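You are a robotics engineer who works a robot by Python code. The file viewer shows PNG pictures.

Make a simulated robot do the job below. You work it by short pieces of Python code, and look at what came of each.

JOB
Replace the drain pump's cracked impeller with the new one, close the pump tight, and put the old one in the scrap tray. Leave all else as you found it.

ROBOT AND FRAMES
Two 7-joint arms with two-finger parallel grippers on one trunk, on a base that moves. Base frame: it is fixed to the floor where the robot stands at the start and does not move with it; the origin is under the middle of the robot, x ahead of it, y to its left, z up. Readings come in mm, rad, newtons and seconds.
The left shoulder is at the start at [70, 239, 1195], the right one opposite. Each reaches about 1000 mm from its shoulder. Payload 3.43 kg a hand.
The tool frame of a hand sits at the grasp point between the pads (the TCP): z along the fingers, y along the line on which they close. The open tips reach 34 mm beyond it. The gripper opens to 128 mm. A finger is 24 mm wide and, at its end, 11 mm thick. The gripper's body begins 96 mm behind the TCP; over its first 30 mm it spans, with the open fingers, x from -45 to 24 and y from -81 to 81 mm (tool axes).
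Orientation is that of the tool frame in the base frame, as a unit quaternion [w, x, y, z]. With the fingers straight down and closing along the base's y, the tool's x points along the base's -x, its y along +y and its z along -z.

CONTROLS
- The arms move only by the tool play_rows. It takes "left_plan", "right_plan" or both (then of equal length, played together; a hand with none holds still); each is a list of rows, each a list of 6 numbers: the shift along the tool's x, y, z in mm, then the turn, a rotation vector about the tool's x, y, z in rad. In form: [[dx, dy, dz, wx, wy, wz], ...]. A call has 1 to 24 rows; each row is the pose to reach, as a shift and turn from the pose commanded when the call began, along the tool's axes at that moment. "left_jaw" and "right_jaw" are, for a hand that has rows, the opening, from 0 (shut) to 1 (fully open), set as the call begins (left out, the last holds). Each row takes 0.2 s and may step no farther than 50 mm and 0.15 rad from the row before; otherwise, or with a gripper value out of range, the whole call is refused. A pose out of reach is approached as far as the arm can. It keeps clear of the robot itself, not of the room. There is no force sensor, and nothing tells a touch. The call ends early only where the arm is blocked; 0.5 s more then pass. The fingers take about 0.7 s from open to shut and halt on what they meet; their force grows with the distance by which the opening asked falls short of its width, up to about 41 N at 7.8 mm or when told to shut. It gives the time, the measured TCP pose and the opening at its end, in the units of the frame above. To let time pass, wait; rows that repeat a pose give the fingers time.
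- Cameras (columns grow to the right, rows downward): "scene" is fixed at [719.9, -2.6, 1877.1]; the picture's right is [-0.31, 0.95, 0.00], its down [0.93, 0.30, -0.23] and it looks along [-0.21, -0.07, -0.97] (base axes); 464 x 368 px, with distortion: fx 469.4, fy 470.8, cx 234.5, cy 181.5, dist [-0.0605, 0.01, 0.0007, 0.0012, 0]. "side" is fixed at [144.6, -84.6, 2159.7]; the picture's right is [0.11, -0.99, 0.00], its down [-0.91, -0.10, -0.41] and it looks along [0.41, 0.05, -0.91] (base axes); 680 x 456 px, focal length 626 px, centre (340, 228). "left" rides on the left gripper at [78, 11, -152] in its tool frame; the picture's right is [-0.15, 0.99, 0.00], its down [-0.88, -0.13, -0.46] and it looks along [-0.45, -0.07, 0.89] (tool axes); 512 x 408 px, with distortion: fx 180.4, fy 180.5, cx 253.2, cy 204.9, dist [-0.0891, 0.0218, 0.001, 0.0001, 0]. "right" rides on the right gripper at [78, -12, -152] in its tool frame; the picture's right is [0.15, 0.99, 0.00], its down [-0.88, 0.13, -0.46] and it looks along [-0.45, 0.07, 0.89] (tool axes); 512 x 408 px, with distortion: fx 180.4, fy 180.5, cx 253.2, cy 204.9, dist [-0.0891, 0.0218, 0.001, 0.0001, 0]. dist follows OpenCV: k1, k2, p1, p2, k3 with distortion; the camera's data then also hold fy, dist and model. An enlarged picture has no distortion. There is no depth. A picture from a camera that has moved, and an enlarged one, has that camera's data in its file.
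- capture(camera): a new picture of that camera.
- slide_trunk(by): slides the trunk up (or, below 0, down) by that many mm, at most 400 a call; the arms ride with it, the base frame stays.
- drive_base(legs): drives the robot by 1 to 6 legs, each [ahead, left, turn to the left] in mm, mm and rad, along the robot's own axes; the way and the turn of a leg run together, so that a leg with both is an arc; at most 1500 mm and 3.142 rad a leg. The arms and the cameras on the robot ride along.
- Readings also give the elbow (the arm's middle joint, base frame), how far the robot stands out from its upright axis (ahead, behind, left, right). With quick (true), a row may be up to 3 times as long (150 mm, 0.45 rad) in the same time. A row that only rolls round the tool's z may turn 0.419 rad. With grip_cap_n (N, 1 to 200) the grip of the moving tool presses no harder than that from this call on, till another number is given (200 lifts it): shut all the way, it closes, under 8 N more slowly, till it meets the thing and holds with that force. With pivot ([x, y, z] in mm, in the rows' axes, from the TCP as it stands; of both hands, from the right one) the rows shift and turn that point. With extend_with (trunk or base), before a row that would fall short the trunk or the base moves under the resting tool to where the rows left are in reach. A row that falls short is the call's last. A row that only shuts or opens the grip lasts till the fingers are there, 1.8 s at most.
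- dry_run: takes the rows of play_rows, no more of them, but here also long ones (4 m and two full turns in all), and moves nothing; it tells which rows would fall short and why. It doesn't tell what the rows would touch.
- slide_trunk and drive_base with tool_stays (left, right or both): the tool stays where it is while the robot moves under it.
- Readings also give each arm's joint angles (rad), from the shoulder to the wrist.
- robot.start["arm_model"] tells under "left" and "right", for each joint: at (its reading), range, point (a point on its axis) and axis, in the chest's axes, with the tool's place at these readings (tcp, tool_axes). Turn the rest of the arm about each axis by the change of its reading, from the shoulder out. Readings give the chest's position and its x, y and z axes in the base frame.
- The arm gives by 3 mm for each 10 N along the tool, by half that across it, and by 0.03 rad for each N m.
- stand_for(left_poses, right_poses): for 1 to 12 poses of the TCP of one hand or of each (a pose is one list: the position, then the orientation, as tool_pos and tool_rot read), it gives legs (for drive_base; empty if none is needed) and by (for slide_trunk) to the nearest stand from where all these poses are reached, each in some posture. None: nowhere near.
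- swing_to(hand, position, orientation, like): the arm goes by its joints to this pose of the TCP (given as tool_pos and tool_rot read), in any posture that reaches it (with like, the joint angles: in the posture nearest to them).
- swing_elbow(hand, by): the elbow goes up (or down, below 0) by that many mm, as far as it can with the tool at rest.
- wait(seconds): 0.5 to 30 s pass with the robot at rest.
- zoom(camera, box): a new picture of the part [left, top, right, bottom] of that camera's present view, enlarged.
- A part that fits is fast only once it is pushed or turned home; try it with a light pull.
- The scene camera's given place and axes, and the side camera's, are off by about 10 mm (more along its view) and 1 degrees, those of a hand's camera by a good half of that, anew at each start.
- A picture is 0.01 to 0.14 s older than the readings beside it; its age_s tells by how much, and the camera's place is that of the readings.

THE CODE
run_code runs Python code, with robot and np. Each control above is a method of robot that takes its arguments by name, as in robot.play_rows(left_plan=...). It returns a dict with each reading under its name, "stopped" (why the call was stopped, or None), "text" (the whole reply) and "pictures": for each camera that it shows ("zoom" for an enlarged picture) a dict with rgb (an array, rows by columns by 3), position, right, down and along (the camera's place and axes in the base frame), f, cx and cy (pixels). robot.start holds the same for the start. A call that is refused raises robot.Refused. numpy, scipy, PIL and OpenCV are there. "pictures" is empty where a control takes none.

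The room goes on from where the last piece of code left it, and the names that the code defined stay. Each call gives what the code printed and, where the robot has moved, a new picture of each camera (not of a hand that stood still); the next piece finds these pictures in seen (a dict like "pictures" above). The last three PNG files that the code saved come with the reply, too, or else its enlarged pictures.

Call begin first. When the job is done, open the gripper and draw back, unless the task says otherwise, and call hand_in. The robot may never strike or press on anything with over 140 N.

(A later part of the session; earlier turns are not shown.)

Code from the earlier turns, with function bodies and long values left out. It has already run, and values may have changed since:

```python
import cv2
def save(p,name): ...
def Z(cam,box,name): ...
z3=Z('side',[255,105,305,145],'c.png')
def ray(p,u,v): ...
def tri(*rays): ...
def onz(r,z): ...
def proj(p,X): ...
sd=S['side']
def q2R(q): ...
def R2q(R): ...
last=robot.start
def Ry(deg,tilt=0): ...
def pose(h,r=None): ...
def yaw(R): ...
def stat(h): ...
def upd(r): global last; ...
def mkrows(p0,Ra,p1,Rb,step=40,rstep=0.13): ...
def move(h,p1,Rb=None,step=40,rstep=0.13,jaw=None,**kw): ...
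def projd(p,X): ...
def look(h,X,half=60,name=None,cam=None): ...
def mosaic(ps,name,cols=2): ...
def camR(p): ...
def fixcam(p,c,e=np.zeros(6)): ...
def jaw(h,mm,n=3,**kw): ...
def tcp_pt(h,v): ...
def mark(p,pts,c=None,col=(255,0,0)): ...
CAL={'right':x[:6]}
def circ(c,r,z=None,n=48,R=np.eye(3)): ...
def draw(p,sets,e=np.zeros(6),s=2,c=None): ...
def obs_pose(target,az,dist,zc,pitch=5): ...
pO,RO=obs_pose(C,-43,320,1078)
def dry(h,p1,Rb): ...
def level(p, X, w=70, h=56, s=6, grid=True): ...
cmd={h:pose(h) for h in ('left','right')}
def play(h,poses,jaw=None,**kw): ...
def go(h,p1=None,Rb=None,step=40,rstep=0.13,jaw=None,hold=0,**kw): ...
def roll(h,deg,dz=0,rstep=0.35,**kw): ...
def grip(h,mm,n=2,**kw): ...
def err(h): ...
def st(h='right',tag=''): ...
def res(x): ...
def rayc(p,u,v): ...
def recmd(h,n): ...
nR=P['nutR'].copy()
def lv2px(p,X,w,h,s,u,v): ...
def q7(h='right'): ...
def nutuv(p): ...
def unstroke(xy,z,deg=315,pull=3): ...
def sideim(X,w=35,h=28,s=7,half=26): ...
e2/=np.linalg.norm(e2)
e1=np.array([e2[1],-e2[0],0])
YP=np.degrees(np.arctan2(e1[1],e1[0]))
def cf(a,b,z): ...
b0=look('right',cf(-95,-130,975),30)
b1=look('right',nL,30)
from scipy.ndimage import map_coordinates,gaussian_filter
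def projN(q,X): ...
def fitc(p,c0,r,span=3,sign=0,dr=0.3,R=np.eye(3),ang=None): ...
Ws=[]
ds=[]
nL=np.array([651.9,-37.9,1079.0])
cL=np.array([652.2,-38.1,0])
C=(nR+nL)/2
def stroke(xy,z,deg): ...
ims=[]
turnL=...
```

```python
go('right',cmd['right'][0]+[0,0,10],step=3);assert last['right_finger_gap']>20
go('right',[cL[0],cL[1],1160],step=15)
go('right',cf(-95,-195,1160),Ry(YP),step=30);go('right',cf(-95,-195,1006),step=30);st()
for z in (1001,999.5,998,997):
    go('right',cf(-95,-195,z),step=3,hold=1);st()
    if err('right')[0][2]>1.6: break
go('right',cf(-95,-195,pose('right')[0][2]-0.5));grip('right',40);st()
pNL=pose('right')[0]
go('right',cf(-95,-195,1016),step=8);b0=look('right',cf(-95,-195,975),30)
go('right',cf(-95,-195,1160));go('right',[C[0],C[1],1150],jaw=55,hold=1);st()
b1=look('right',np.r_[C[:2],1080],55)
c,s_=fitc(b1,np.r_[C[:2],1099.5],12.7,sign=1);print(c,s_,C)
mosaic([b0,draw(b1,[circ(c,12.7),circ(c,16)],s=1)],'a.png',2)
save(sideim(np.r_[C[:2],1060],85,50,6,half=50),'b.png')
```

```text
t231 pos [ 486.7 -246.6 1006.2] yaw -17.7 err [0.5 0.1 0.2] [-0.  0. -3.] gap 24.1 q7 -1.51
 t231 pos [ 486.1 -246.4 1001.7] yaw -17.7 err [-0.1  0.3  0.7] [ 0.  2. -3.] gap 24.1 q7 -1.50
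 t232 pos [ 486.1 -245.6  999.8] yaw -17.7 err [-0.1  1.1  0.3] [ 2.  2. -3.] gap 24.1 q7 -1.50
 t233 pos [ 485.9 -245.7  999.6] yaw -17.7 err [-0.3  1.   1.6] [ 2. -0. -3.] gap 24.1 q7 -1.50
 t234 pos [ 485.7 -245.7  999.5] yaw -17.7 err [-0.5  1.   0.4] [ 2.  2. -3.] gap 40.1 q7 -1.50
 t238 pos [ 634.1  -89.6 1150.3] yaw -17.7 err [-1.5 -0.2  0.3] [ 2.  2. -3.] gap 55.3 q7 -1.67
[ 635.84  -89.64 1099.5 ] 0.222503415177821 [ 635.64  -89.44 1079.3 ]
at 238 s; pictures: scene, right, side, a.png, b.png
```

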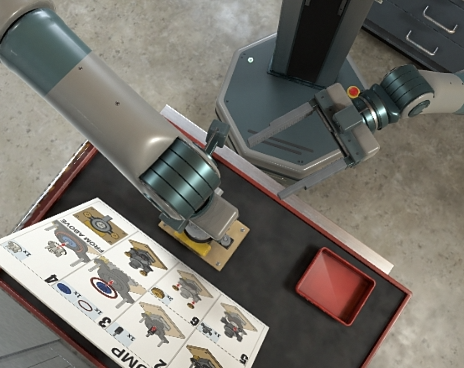

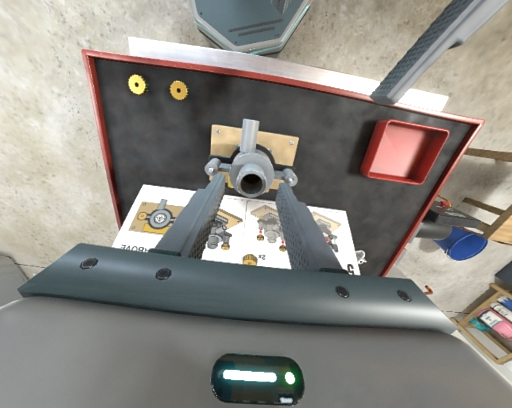

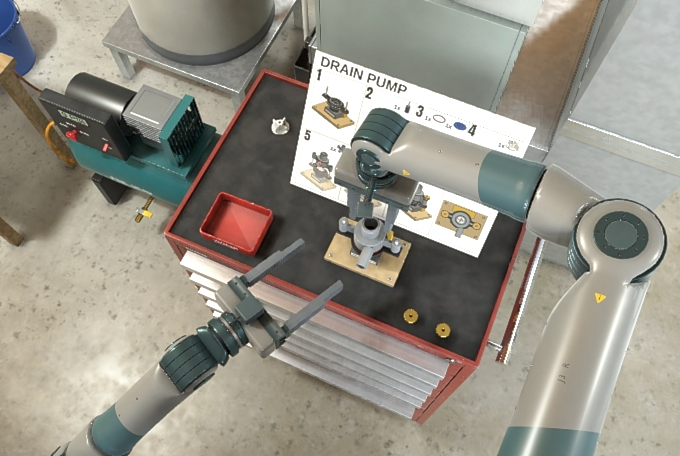

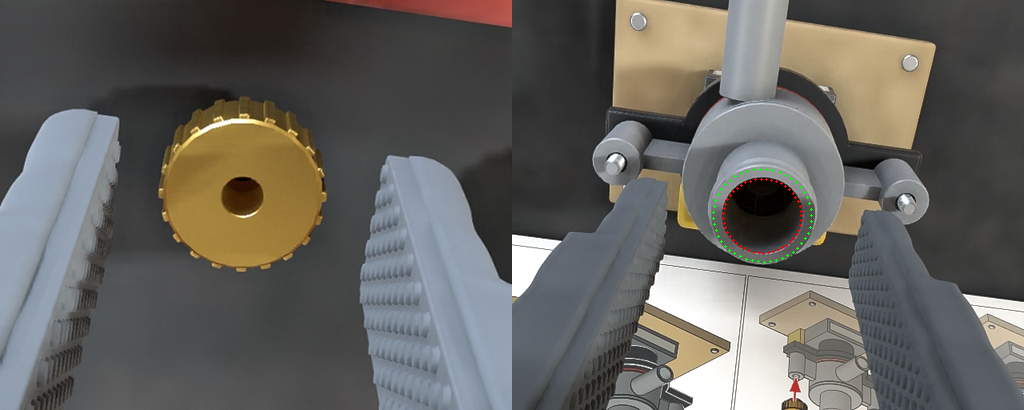

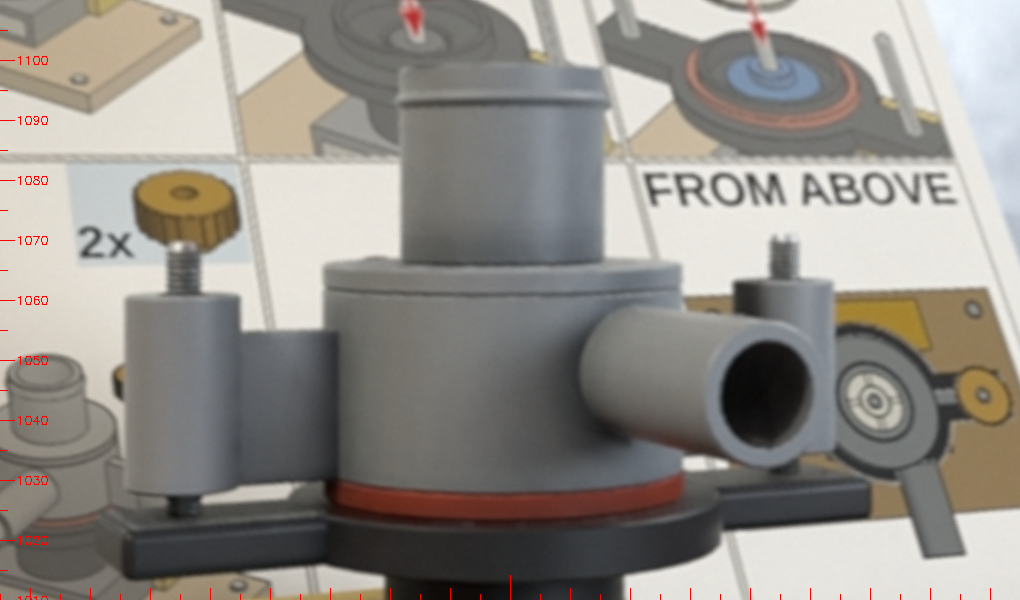

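```python
go('right',[C[0]+0.6,C[1],1102.5],step=10,hold=1,jaw=48);st()
grip('right',0);st();CV0=pose('right');CVc=cmd['right']
cv_ref=look('right',np.r_[C[:2],1070],70)
ims=[]
for dz in (2,2,3,5):
    go('right',cmd['right'][0]+[0,0,dz],step=2,hold=1);st()
    if err('right')[0][2]<-5: break
ims.append(sideim(np.r_[C[:2],1060],85,50,6,half=50))
mosaic([ims[0],cv_ref],'a.png',2)
```

```text
t240 pos [ 635.9  -89.2 1104.3] yaw -17.7 err [-0.3  0.2  1.8] [ 2.  2. -3.] gap 48.3 q7 -1.67
 t241 pos [ 636.   -89.  1104.2] yaw -17.7 err [-0.2  0.4  1.7] [ 1.  4. -3.] gap 31.9 q7 -1.67
 t241 pos [ 636.9  -88.  1104.9] yaw -17.6 err [0.7 1.4 0.4] [ 1.  4. -1.] gap 31.9 q7 -1.67
 t242 pos [ 635.2  -88.9 1106.5] yaw -17.7 err [-1.   0.5  0. ] [ 3.  4. -3.] gap 31.9 q7 -1.67
 t243 pos [ 635.9  -89.1 1111.1] yaw -17.7 err [-0.3  0.3  1.6] [ 1.  4. -3.] gap 31.9 q7 -1.67
 t244 pos [ 635.8  -88.7 1115.2] yaw -17.7 err [-0.4  0.7  0.7] [ 3.  4. -3.] gap 31.9 q7 -1.67
at 244 s; pictures: scene, right, side
```

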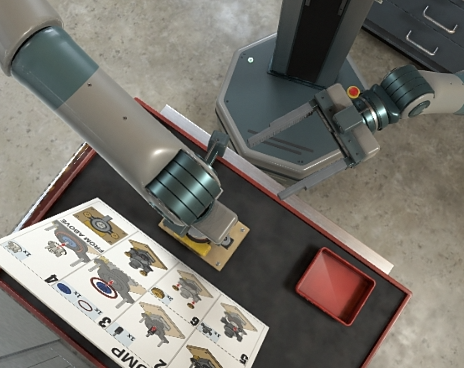

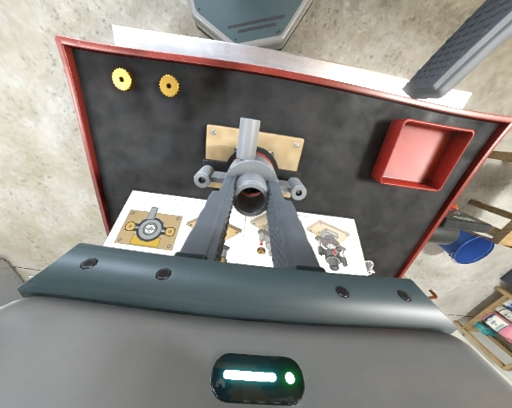

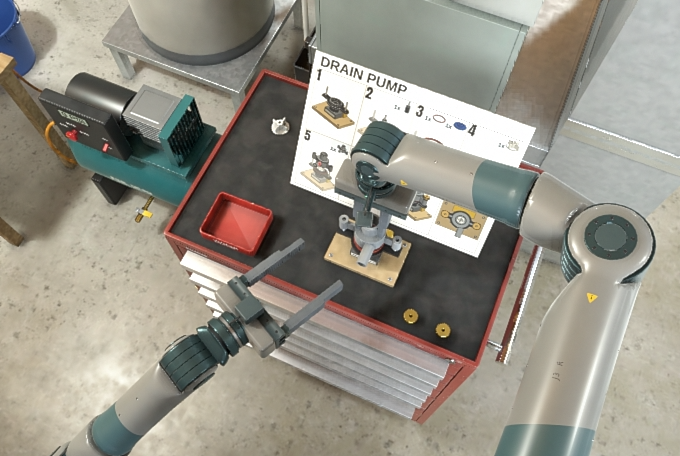

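```python
NF=[0]
def show(ps,cols=3):
    NF[0]+=1;mosaic(ps if isinstance(ps,list) else [ps],'p%03d.png'%NF[0],cols if isinstance(ps,list) else 1)
for dz in (10,10,10,8):
    go('right',cmd['right'][0]+[0,0,dz],step=3,hold=1);st()
    if err('right')[0][2]<-4: break
ims.append(sideim(np.r_[C[:2],1060],85,50,6,half=50))
show(ims,1)
CVup=pose('right');cv_up=look('right',tcp_pt('right',[0,0,35]),70)
show([cv_ref,cv_up],2)
```

```text
t246 pos [ 635.9  -89.3 1125.1] yaw -17.7 err [-0.3  0.1  0.6] [ 1.  4. -3.] gap 31.9 q7 -1.67
 t247 pos [ 635.6  -90.  1134.4] yaw -17.7 err [-0.6 -0.6 -0.1] [ 3.  4. -3.] gap 31.9 q7 -1.67
 t248 pos [ 636.7  -89.1 1144.9] yaw -17.7 err [0.5 0.3 0.4] [ 3.  4. -3.] gap 31.9 q7 -1.68
 t249 pos [ 636.6  -87.9 1152.5] yaw -17.7 err [0.4 1.5 0. ] [ 3.  4. -3.] gap 31.9 q7 -1.68
at 249 s; pictures: scene, right, side, p001.png, p002.png
```

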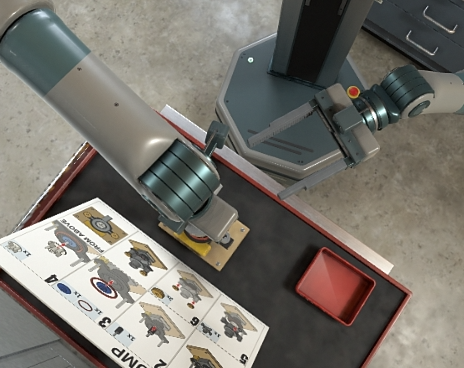

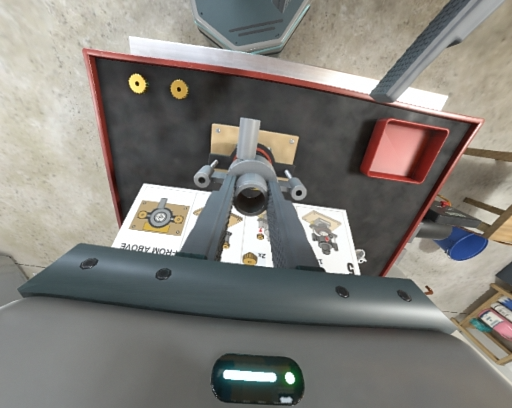

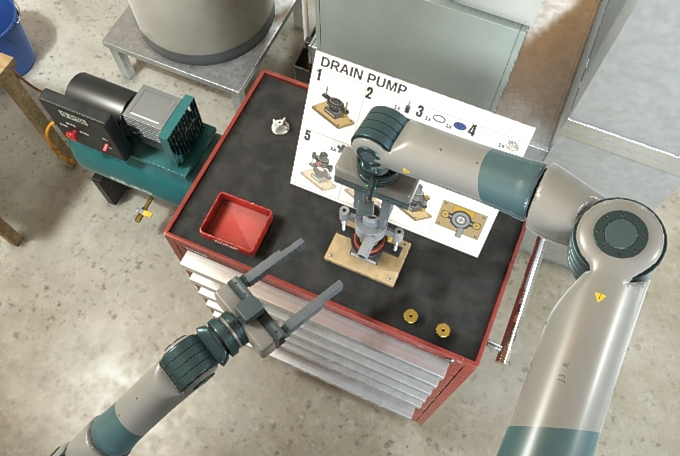

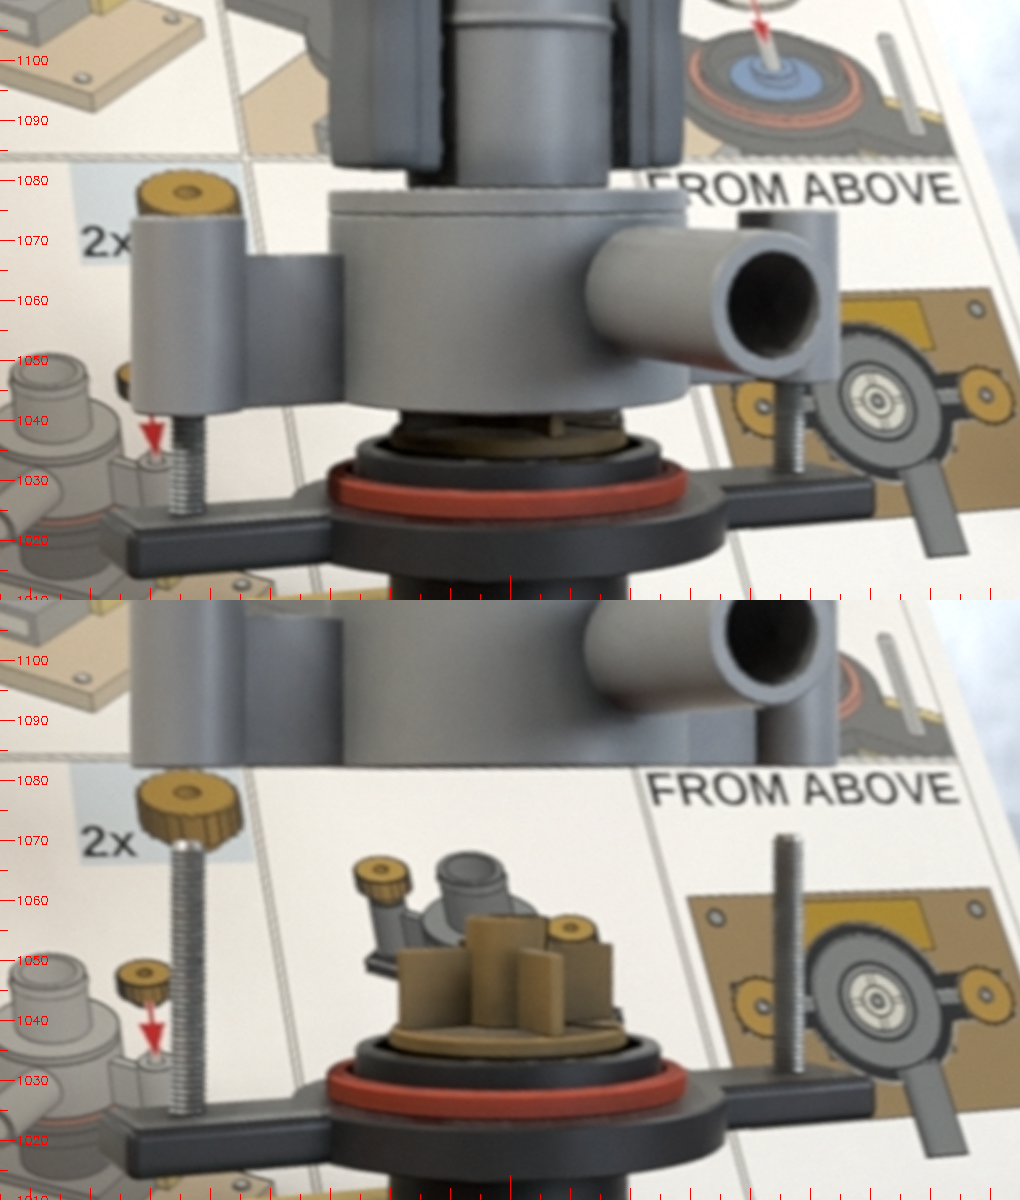

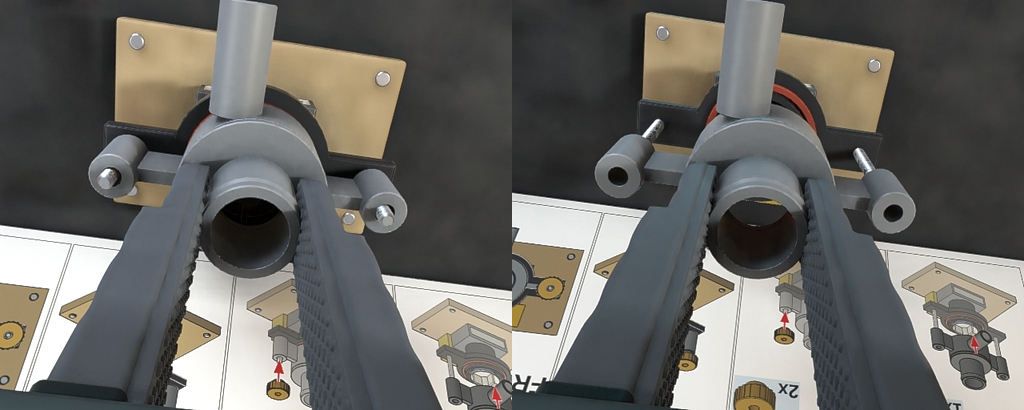

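```python
go('right',cmd['right'][0]+[0,0,12],step=12)
go('right',cf(5,-170,1165),step=25);go('right',cf(5,-170,1040),step=25);st()
for z in (1034,1032,1030.5,1029,1028):
    go('right',cf(5,-170,z),step=3,hold=1);st()
    if err('right')[0][2]>1.8: break
go('right',cf(5,-170,pose('right')[0][2]-0.5));
cv_t0=look('right',tcp_pt('right',[0,0,35]),70)
grip('right',50);st()
pCV=pose('right');cCV=cmd['right']
cv_t1=look('right',tcp_pt('right',[0,0,35]),70)
go('right',cf(5,-170,1090),step=12)
go('right',cf(5,-170,1150));go('right',cf(0,0,1130),jaw=50,hold=1);st()
I0=look('right',np.r_[C[:2],1045],30)
show([cv_t0,cv_t1,I0])
```

```text
t254 pos [ 589.6 -253.  1040.6] yaw -17.7 err [0.5 0.  0.6] [ 3.  4. -3.] gap 31.9 q7 -1.78
 t255 pos [ 589.7 -253.4 1034.6] yaw -17.7 err [ 0.6 -0.4  0.6] [ 3.  4. -3.] gap 31.9 q7 -1.78
 t255 pos [ 589.2 -252.8 1033.2] yaw -17.7 err [0.1 0.2 1.2] [ 3.  4. -3.] gap 31.9 q7 -1.78
 t256 pos [ 588.  -252.9 1031. ] yaw -17.7 err [-1.1  0.1  0.5] [ 3.  4. -3.] gap 31.9 q7 -1.78
 t256 pos [ 587.9 -252.7 1030.5] yaw -17.7 err [-1.2  0.3  1.5] [ 5.  3. -3.] gap 31.9 q7 -1.78
 t257 pos [ 588.2 -253.2 1030.5] yaw -17.7 err [-0.9 -0.2  2.5] [ 4.  1. -3.] gap 31.9 q7 -1.78
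 t258 pos [ 588.7 -252.7 1030.4] yaw -17.7 err [-0.4  0.3  0.4] [-4.  1. -3.] gap 50.3 q7 -1.77
 t263 pos [ 636.2  -88.7 1129.3] yaw -17.6 err [ 0.6  0.7 -0.7] [-2. -2. -1.] gap 50.3 q7 -1.67
at 263 s; pictures: scene, right, side, p003.png
```

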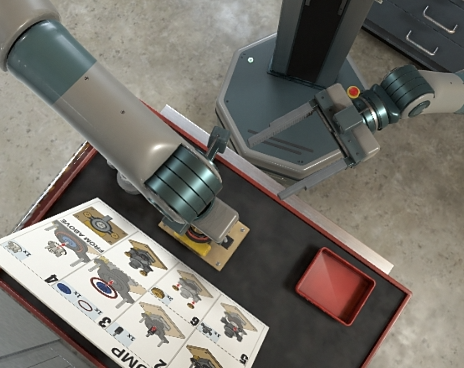

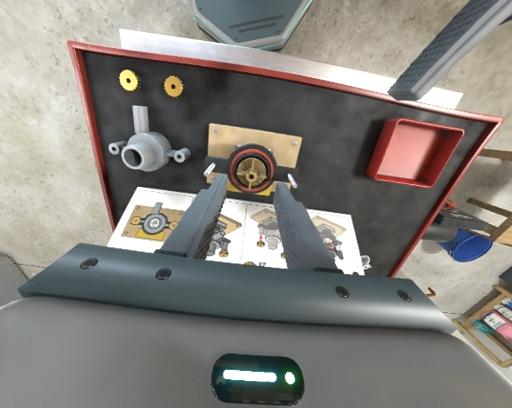

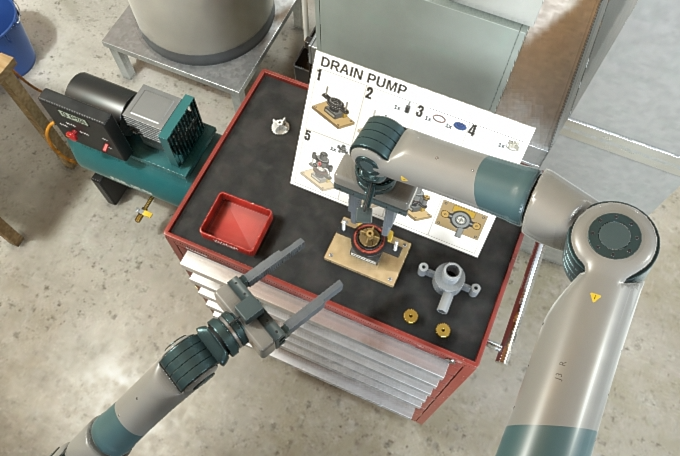

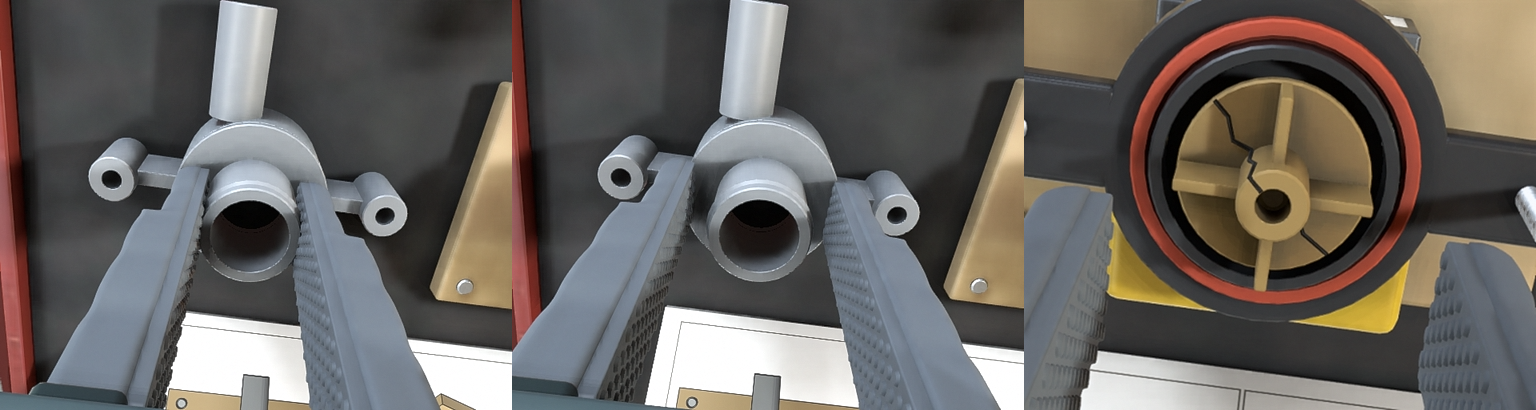

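```python
def top(p,X,w=30,s=8,Rz=0,marks=True):
    """metric view from above on the level plane through X; up = e1 (away from robot), left = e2"""
    q=fixcam(p,CAL.get(p['cam'],np.zeros(6)));X=np.array(X,float)
    a,b=np.meshgrid(np.arange(-w*s,w*s)/s,np.arange(-w*s,w*s)/s)
    u,v=projN(q,X-a[...,None]*e2-b[...,None]*e1)
    im=cv2.remap(p['rgb'],u.astype('f'),v.astype('f'),cv2.INTER_CUBIC)
    if marks:
        cv2.drawMarker(im,(w*s,w*s),(255,0,0),cv2.MARKER_CROSS,11,1)
        for k in range(-w//5*5,w,5):
            cv2.line(im,((k+w)*s,0),((k+w)*s,12 if k%10==0 else 6),(255,0,0),1);cv2.line(im,(0,(k+w)*s),(12 if k%10==0 else 6,(k+w)*s),(255,0,0),1)
    return im
go('right',cf(0,0,1110),hold=1,step=10);st()
OLD_side=sideim(np.r_[C[:2],1045],40,28,12,half=26)
ps=[look('right',np.r_[C[:2],1045],30)]
for i in range(2):
    roll('right',-90,rstep=0.4);ps.append(look('right',np.r_[C[:2],1045],30))
roll('right',180,rstep=0.4)
rs=[]
for p in ps:
    c,s_=fitc(p,np.r_[C[:2],1057],3.3,sign=1);print(c,s_,p['tp']);q=fixcam(p,CAL['right']);rs.append(ray(q,*proj(q,c)))
print(tri(*rs))
show([top(p,np.r_[C[:2],1052]) for p in ps]);show(OLD_side)
```

```text
t264 pos [ 636.   -88.3 1109.5] yaw -17.6 err [ 0.4  1.1 -0.5] [-2. -2. -1.] gap 50.3 q7 -1.66
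[ 635.09  -89.79 1057.  ] 0.25 [ 636.   -88.3 1109.5]
[ 635.19  -88.74 1057.  ] 0.24946806020661086 [ 635.5  -89.3 1110.4]
[ 635.29  -89.14 1057.  ] 0.25 [ 635.7  -89.3 1110.5]
(array([ 635.16,  -89.3 , 1056.41]), [0.54, 0.36, 0.2])
at 270 s; pictures: scene, right, side, p004.png, p005.png
```

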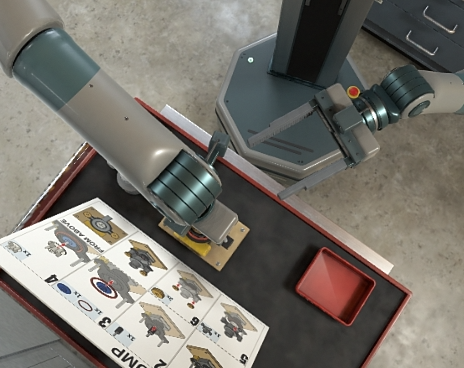

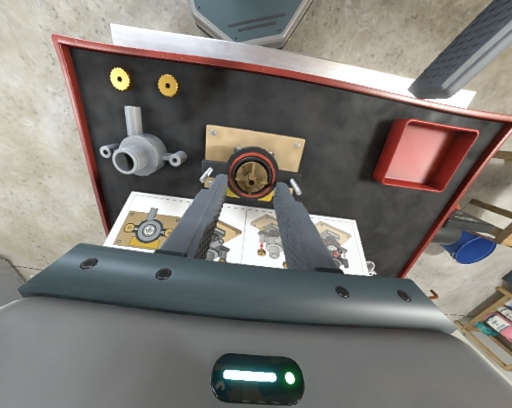

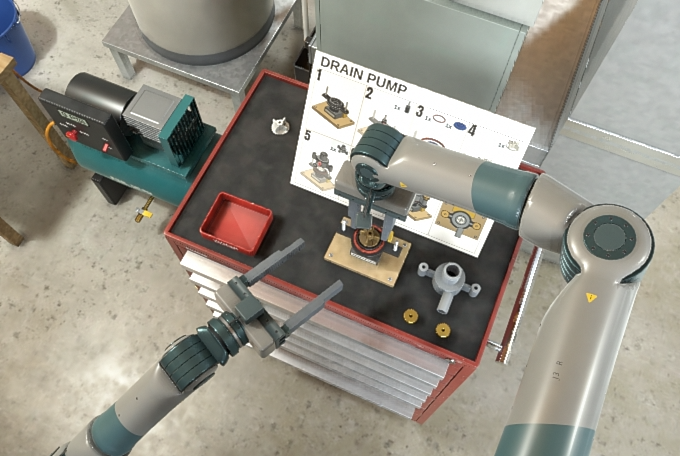

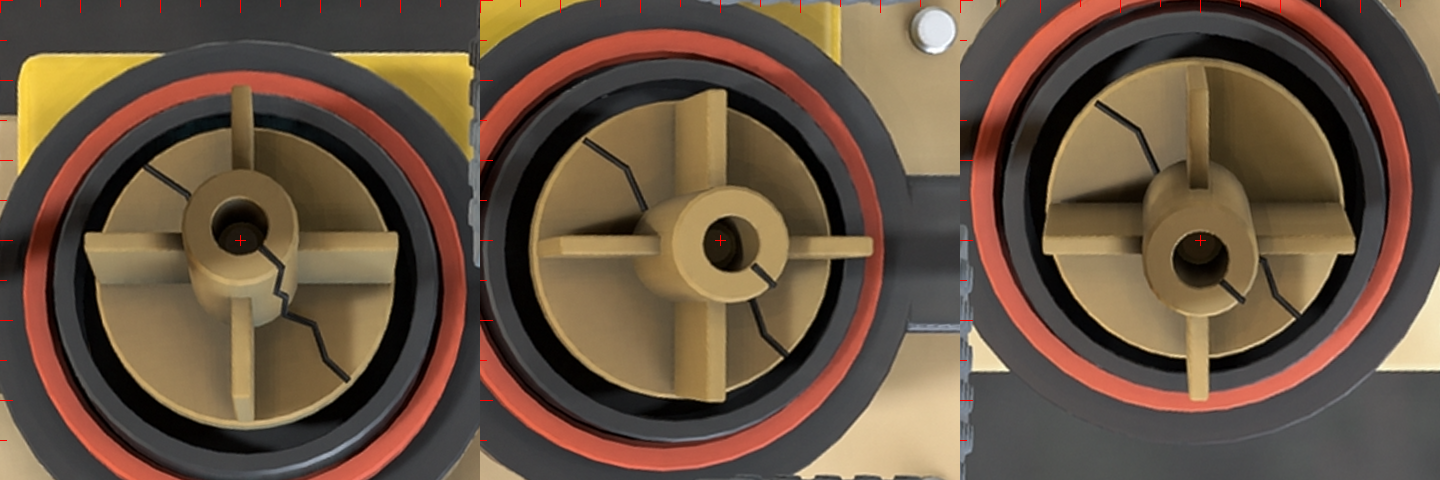

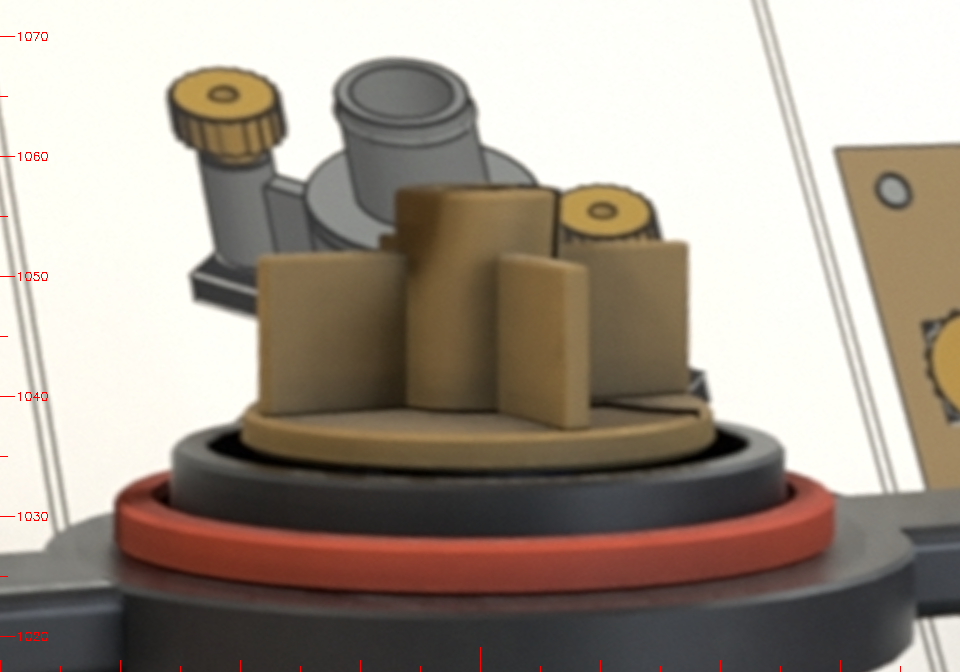

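```python
SH=np.array([635.2,-89.3,1057.3])
go('right',[635.1,-89.6,1074],step=8,hold=1);st()
grip('right',0);st();IM0=pose('right');IMc=cmd['right']
io_ref=look('right',tcp_pt('right',[0,0,25]),30)
ims=[sideim(np.r_[C[:2],1050],35,28,7)]
for dz in (2,2,2,2,2,2):
    go('right',cmd['right'][0]+[0,0,dz],step=2,hold=1);st()
    if err('right')[0][2]<-7: break
ims.append(sideim(np.r_[C[:2],1050],35,28,7))
show(ims+[io_ref])
```

```text
t271 pos [ 633.8  -89.3 1075.1] yaw -17.7 err [-1.3  0.3  1.1] [-2.  2. -3.] gap 50.3 q7 -1.65
 t272 pos [ 634.4  -88.  1072.8] yaw -17.7 err [-0.7  1.6 -1.2] [ 1.  4. -3.] gap 37.3 q7 -1.66
 t273 pos [ 635.5  -89.  1075.6] yaw -17.8 err [ 0.4  0.6 -0.4] [-2.  2. -5.] gap 37.3 q7 -1.66
 t274 pos [ 635.7  -89.4 1077.1] yaw -17.8 err [ 0.6  0.2 -0.9] [-2.  2. -5.] gap 37.3 q7 -1.66
 t274 pos [ 634.6  -88.6 1080.4] yaw -17.7 err [-0.5  1.   0.4] [ 1.  4. -3.] gap 37.3 q7 -1.66
 t275 pos [ 635.4  -90.8 1082.1] yaw -17.8 err [ 0.3 -1.2  0.1] [ 1.  6. -5.] gap 37.3 q7 -1.66
 t275 pos [ 634.7  -89.3 1083.7] yaw -17.7 err [-0.4  0.3 -0.3] [-1.  4. -3.] gap 37.3 q7 -1.66
 t276 pos [ 635.4  -89.2 1086.2] yaw -17.8 err [0.3 0.4 0.2] [ 1.  4. -5.] gap 37.3 q7 -1.66
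at 276 s; pictures: scene, right, side, p006.png
```

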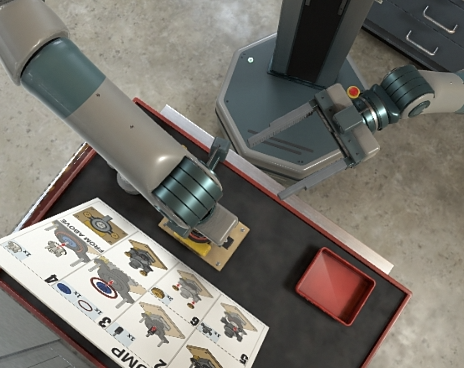

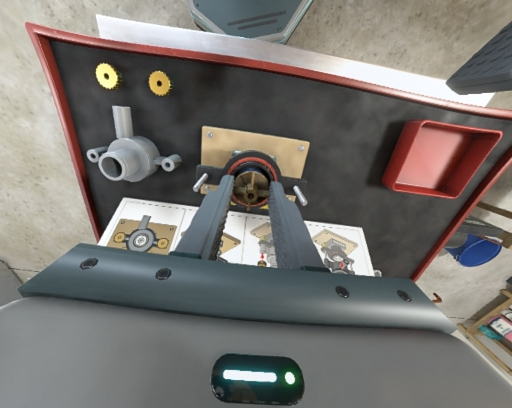

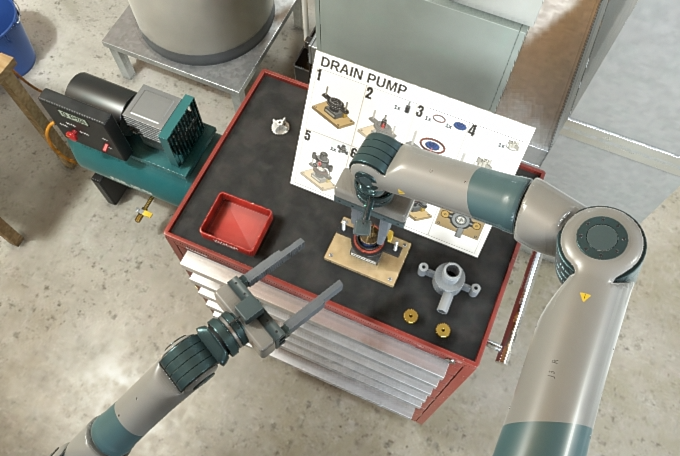

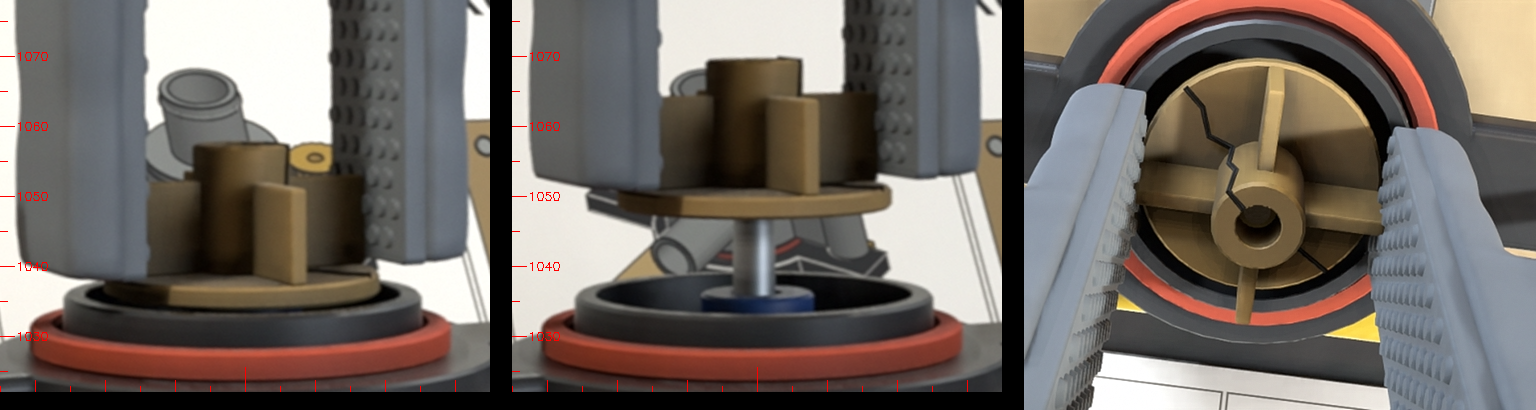

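```python
for dz in (4,4,6):
    go('right',cmd['right'][0]+[0,0,dz],step=2,hold=1);st()
a0=sideim(np.r_[C[:2],1050],40,28,12)
io_up=look('right',tcp_pt('right',[0,0,25]),30)
go('right',cmd['right'][0]+[0,0,25],step=10)
go('right',cf(45,0,1130),step=20,hold=1);st()
b0=look('right',np.r_[C[:2],1040],30)
show([a0,b0],2)
print([onz(ray(z3,*u),977) for u in [(262,165),(398,146),(418,256),(281,281)]])
```

```text
t277 pos [ 634.1  -88.5 1090.9] yaw -17.8 err [-1.   1.1  0.9] [ 1.  4. -5.] gap 37.3 q7 -1.66
 t278 pos [ 634.7  -89.4 1094.8] yaw -17.8 err [-0.4  0.2  0.8] [ 1.  4. -5.] gap 37.3 q7 -1.66
 t279 pos [ 635.7  -89.6 1100. ] yaw -17.8 err [0.6 0.  0. ] [ 1.  4. -5.] gap 37.3 q7 -1.66
 t281 pos [ 678.3 -102.3 1130. ] yaw -17.8 err [-0.2  0.7  0. ] [ 2. -2. -5.] gap 37.3 q7 -1.80
[array([917.4 , 152.94, 977.  ]), array([924.78, 127.02, 977.  ]), array([899.94, 119.38, 977.  ]), array([891.26, 145.09, 977.  ])]
at 281 s; pictures: scene, right, side, p007.png
```

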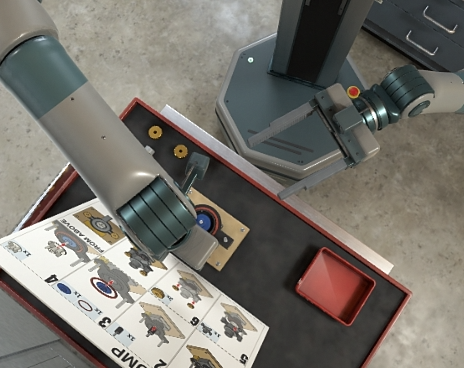

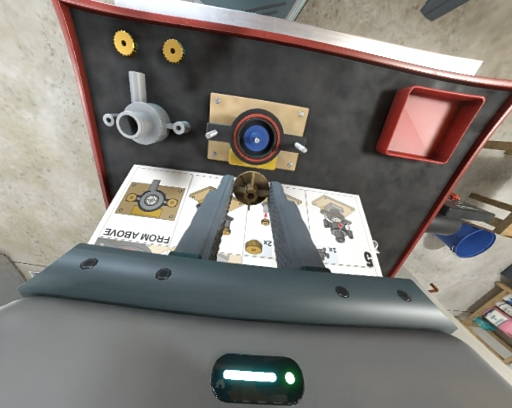

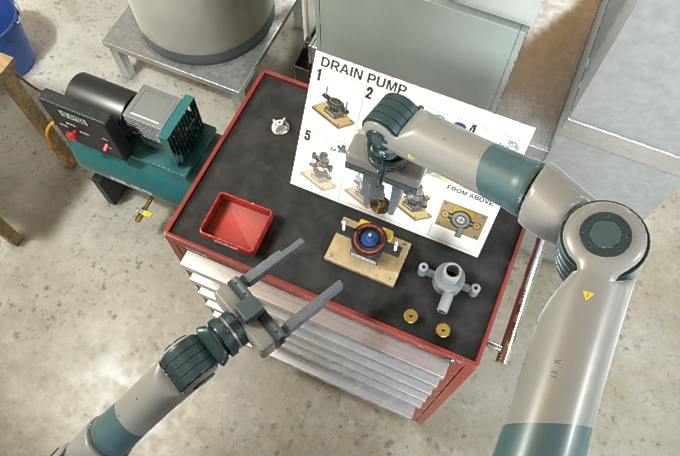

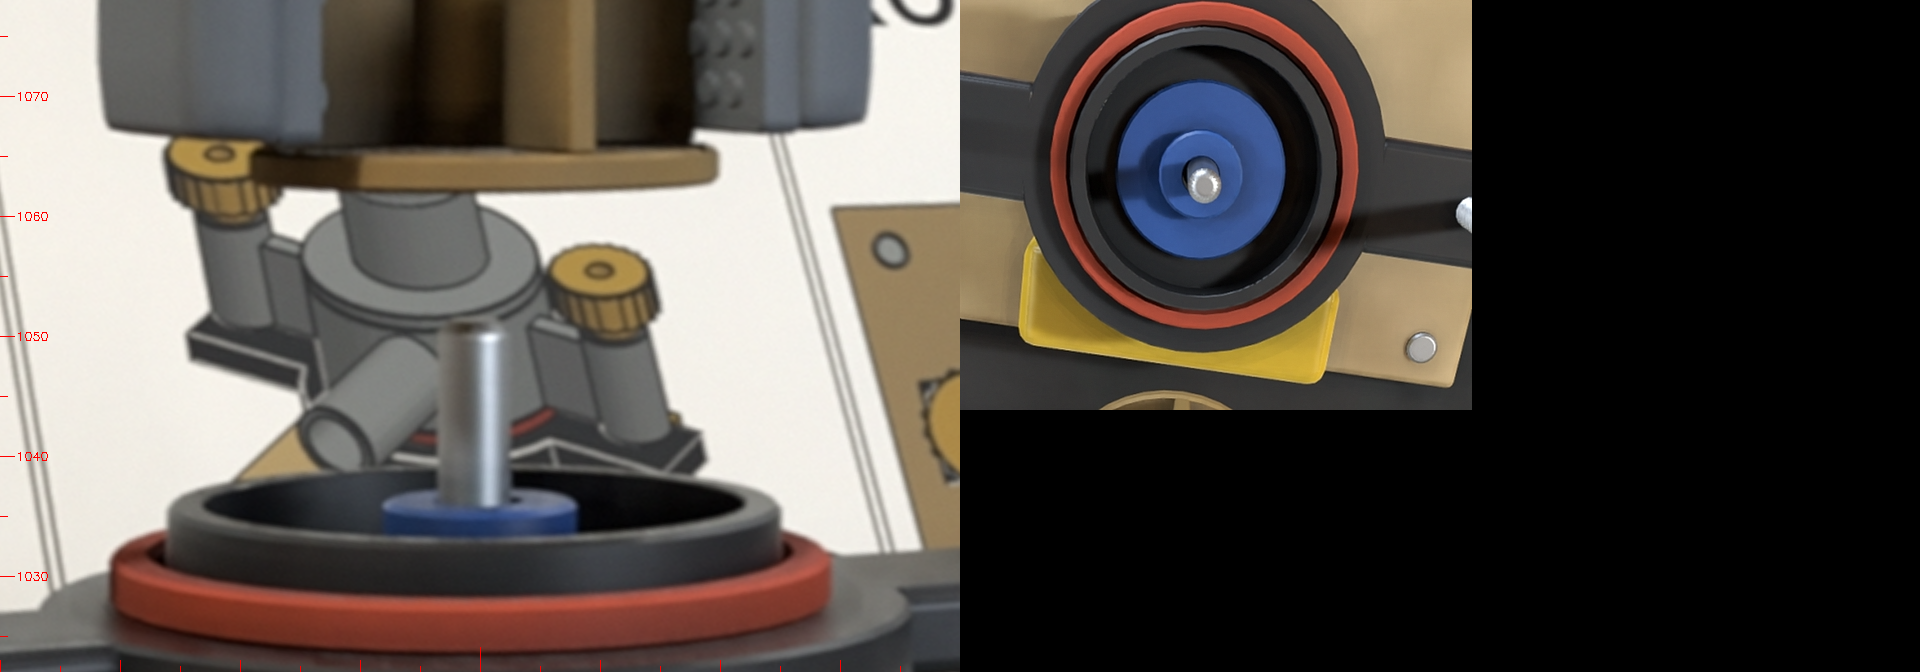

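```python
SHAFT_side=a0
pr=dict(seen['right']);pr['cam']='right';pr['tp'],pr['tR']=pose('right')
T=[]
for a,b in [((407,87),(255,253)),((484,97),(199,233)),((447,164),(219,193)),((376,152),(273,210))]:
    X,e=tri(rayc(pr,*a),ray(sd,*b));T.append(X);print(X,e,onz(rayc(pr,*a),1000))
go('right',cf(-10,-30,1170),step=25)
qL_obs=list(last['left_joint angles'])
cmd['left']=pose('left')
go('left',[580,110,1160],RO);go('left',[600,140,1190],Ry(-43));go('left',[520,470,1300],Ry(0),jaw=60);st('left')
go('right',cf(-30,150,1150),step=30);st()
b0=look('right',np.mean(T,0),70);show(b0)
```

```text
[596.75 141.12 979.39] [3.08, 3.08] [ 599.64  127.64 1000.  ]
[628.1  262.59 978.59] [2.91, 2.91] [ 629.01  239.73 1000.  ]
[725.21 238.42 980.59] [4.87, 4.87] [ 722.44  219.75 1000.  ]
[699.   119.9  960.99] [3.12, 3.12] [ 685.16   92.55 1000.  ]
 t290 pos [ 520.3  471.  1300.3] yaw 0.3 err [0.3 1.  0.3] [2. 2. 6.] gap 59.7 q7 -2.50
 t292 pos [ 652.2   62.9 1152.8] yaw -17.8 err [-0.1  0.3  2.8] [ 2. -2. -5.] gap 37.3 q7 -1.64
at 292 s; pictures: scene, right, left, side, p008.png
```

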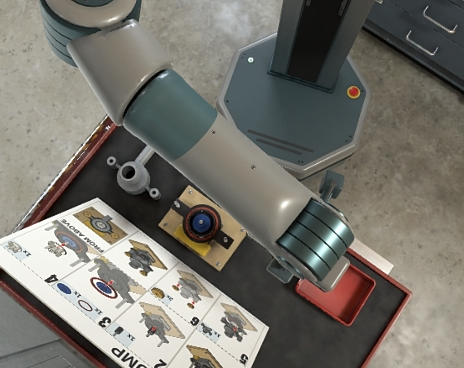

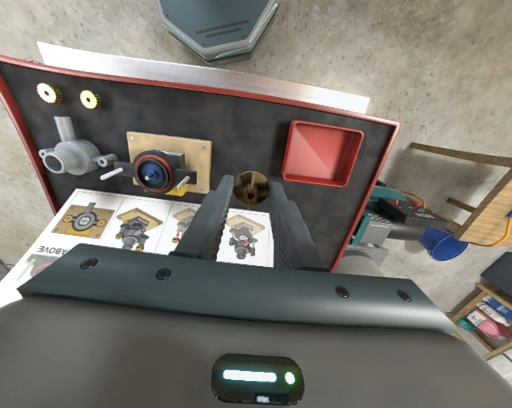

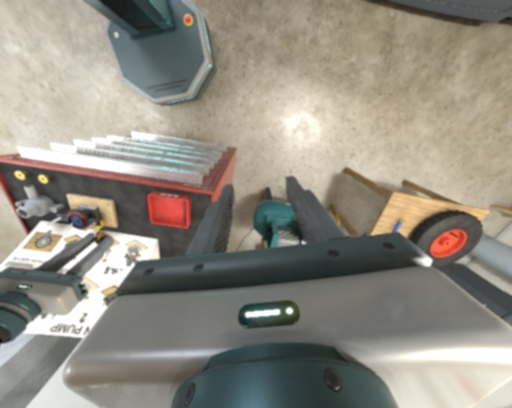

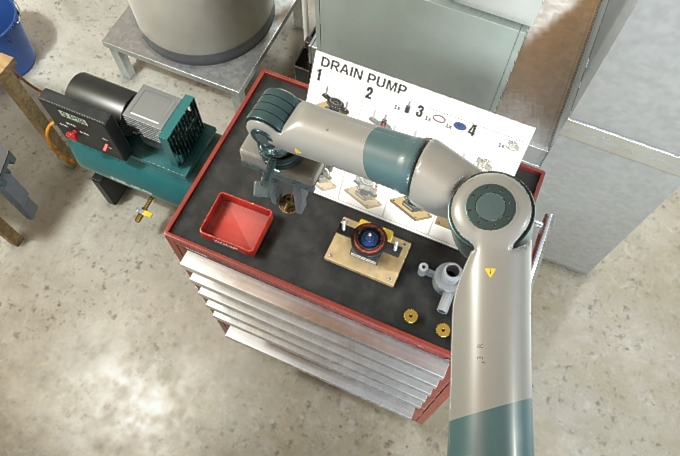

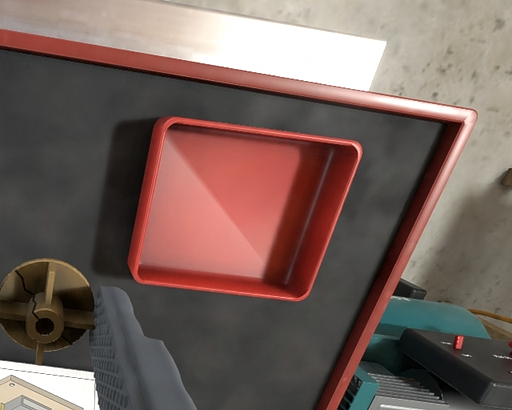

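```python
T=[]
for a,b in [((405,86),(160,115)),((485,96),(365,143)),((448,165),(307,302)),((375,153),(126,283))]:
    X,e=tri(rayc(pr,*a),rayc(b0,*b));T.append(X);print(X,e,onz(rayc(b0,*b),990))
TC=np.mean(T,0);print(TC,(TC-C)@e1,(TC-C)@e2)
dry('right',np.r_[TC[:2],1005],Ry(YP))
r=robot.zoom(camera='side',box=[195,205,275,260]);show(r['pictures']['zoom'])
```

```text
[597.07 139.88 979.93] [0.28, 0.28] [596.31 137.87 990.  ]
[630.19 257.57 985.97] [1.22, 1.22] [630.77 255.58 990.  ]
[725.42 226.41 995.71] [0.81, 0.81] [727.22 228.97 990.  ]
[697.45 110.46 971.61] [2.81, 2.81] [693.74 109.06 990.  ]
[662.53 183.58 983.31] -56.77323958902671 268.40155849367954
every row is in reach
at 292 s; pictures: scene, side, p009.png
```

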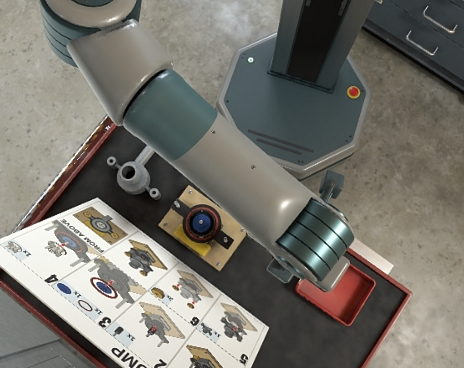

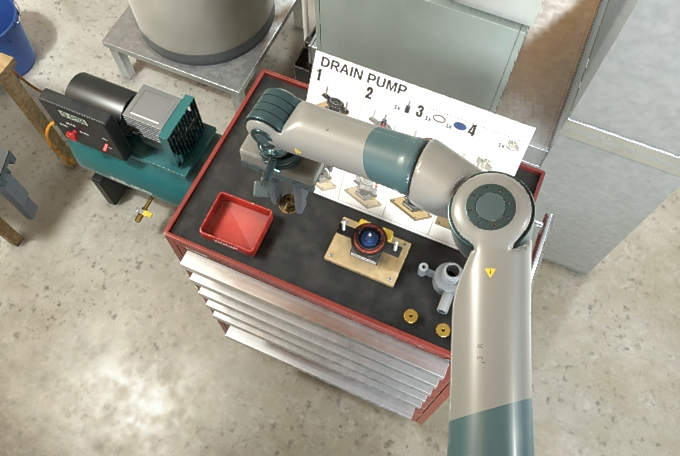

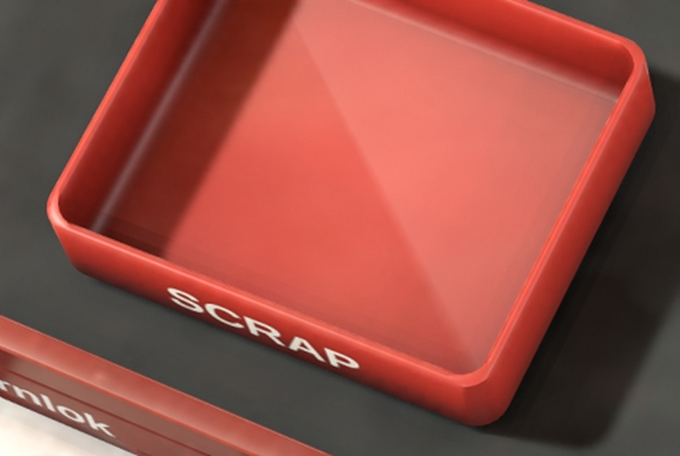

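```python
tp=np.array([661,181.])
go('right',np.r_[tp,1100],step=30);go('right',np.r_[tp,1012],step=20,hold=1);st()
for z in (1006,1003.5,1001.5,1000,998.5,997):
    go('right',np.r_[tp,z],step=3,hold=1);st()
    if err('right')[0][2]>2.2: break
go('right',np.r_[tp,pose('right')[0][2]-0.8]);grip('right',52);st()
go('right',np.r_[tp,1080],step=15);b0=look('right',np.r_[tp,970],60);show(b0)
go('right',np.r_[tp,1170]);go('right',[560,-150,1220]);go('right',[480,-260,1280]);st()
```

```text
t296 pos [ 660.2  181.8 1012.7] yaw -17.8 err [-0.8  0.8  0.7] [ 2. -2. -5.] gap 37.3 q7 -1.75
 t297 pos [ 660.1  181.4 1006.8] yaw -17.8 err [-0.9  0.4  0.8] [ 2. -2. -5.] gap 37.3 q7 -1.76
 t298 pos [ 660.   182.  1004.1] yaw -17.8 err [-1.   1.   0.6] [ 2. -2. -5.] gap 37.3 q7 -1.76
 t298 pos [ 661.4  181.7 1003. ] yaw -17.8 err [0.4 0.7 1.5] [ 2. -2. -5.] gap 37.3 q7 -1.76
 t299 pos [ 661.4  181.7 1002.7] yaw -17.8 err [0.4 0.7 2.7] [ 2. -2. -5.] gap 37.3 q7 -1.76
 t300 pos [ 661.6  181.4 1003.5] yaw -17.7 err [0.6 0.4 1.6] [-0.  0. -3.] gap 52.3 q7 -1.77
 t307 pos [ 479.6 -260.3 1280.4] yaw -17.7 err [-0.4 -0.3  0.4] [-0. -2. -3.] gap 52.3 q7 -1.64
at 307 s; pictures: scene, right, side, p010.png
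```

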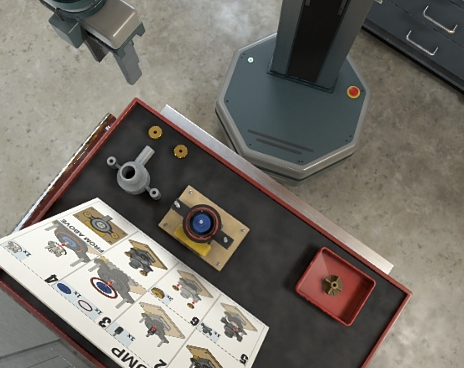

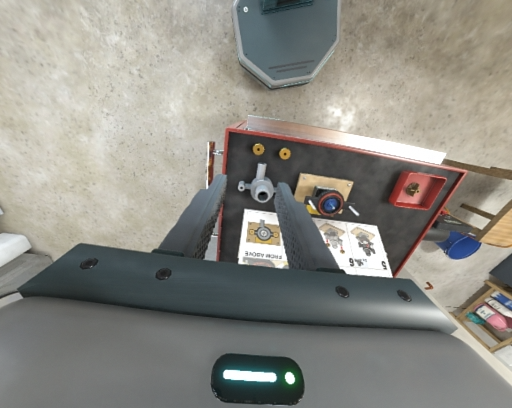

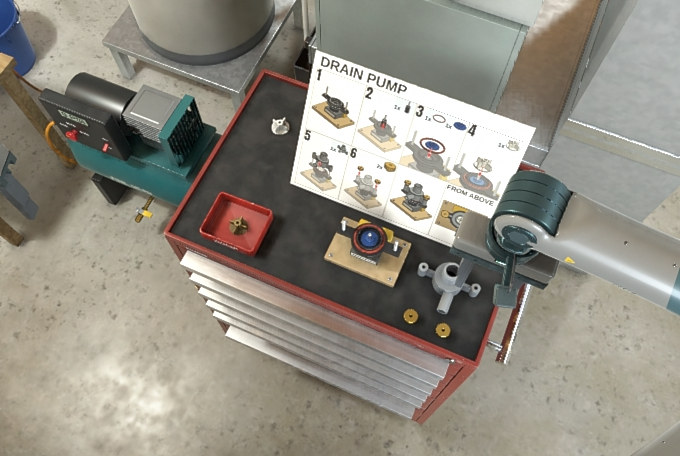

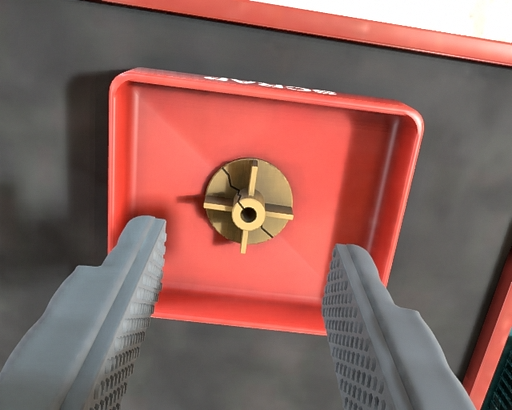

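```python
r=upd(robot.drive_base(legs=[[0,0,-0.307],[55,0,0]]));print(r['text'])
cmd={h:pose(h) for h in cmd}
```

```text
t: 309.6
left_tool_pos: [687.7, 277.5, 1301.0]
left_tool_rot: [-0.001, 0.151, 0.989, 0.0]
left_finger_gap: 59.7
left_joint angles: [1.714, 1.211, -1.299, 1.813, -1.417, 1.951, -2.498]
left_elbow: [475.4, 512.1, 1410.1]
right_tool_pos: [429.9, -407.1, 1281.3]
right_tool_rot: [0.001, 0.301, 0.954, 0.001]
right_finger_gap: 52.3
right_joint angles: [2.049, 0.93, -1.747, 2.149, -1.222, 1.592, -1.635]
right_elbow: [190.4, -649.5, 1498.0]
trunk travel left (down, up): [-855.0, 85.0]
robot x, y, heading: [52.3, -13.3, -0.305]
stands out: [575.0, 299.0, 707.0, 637.0]
chest position: [54.7, -17.3, 1374.7]
chest axes: [[0.9538, -0.3003, -0.002], [0.3003, 0.9538, -0.0006], [0.0021, 0.0, 1.0]]
at 310 s; pictures: scene, right, left, side
```

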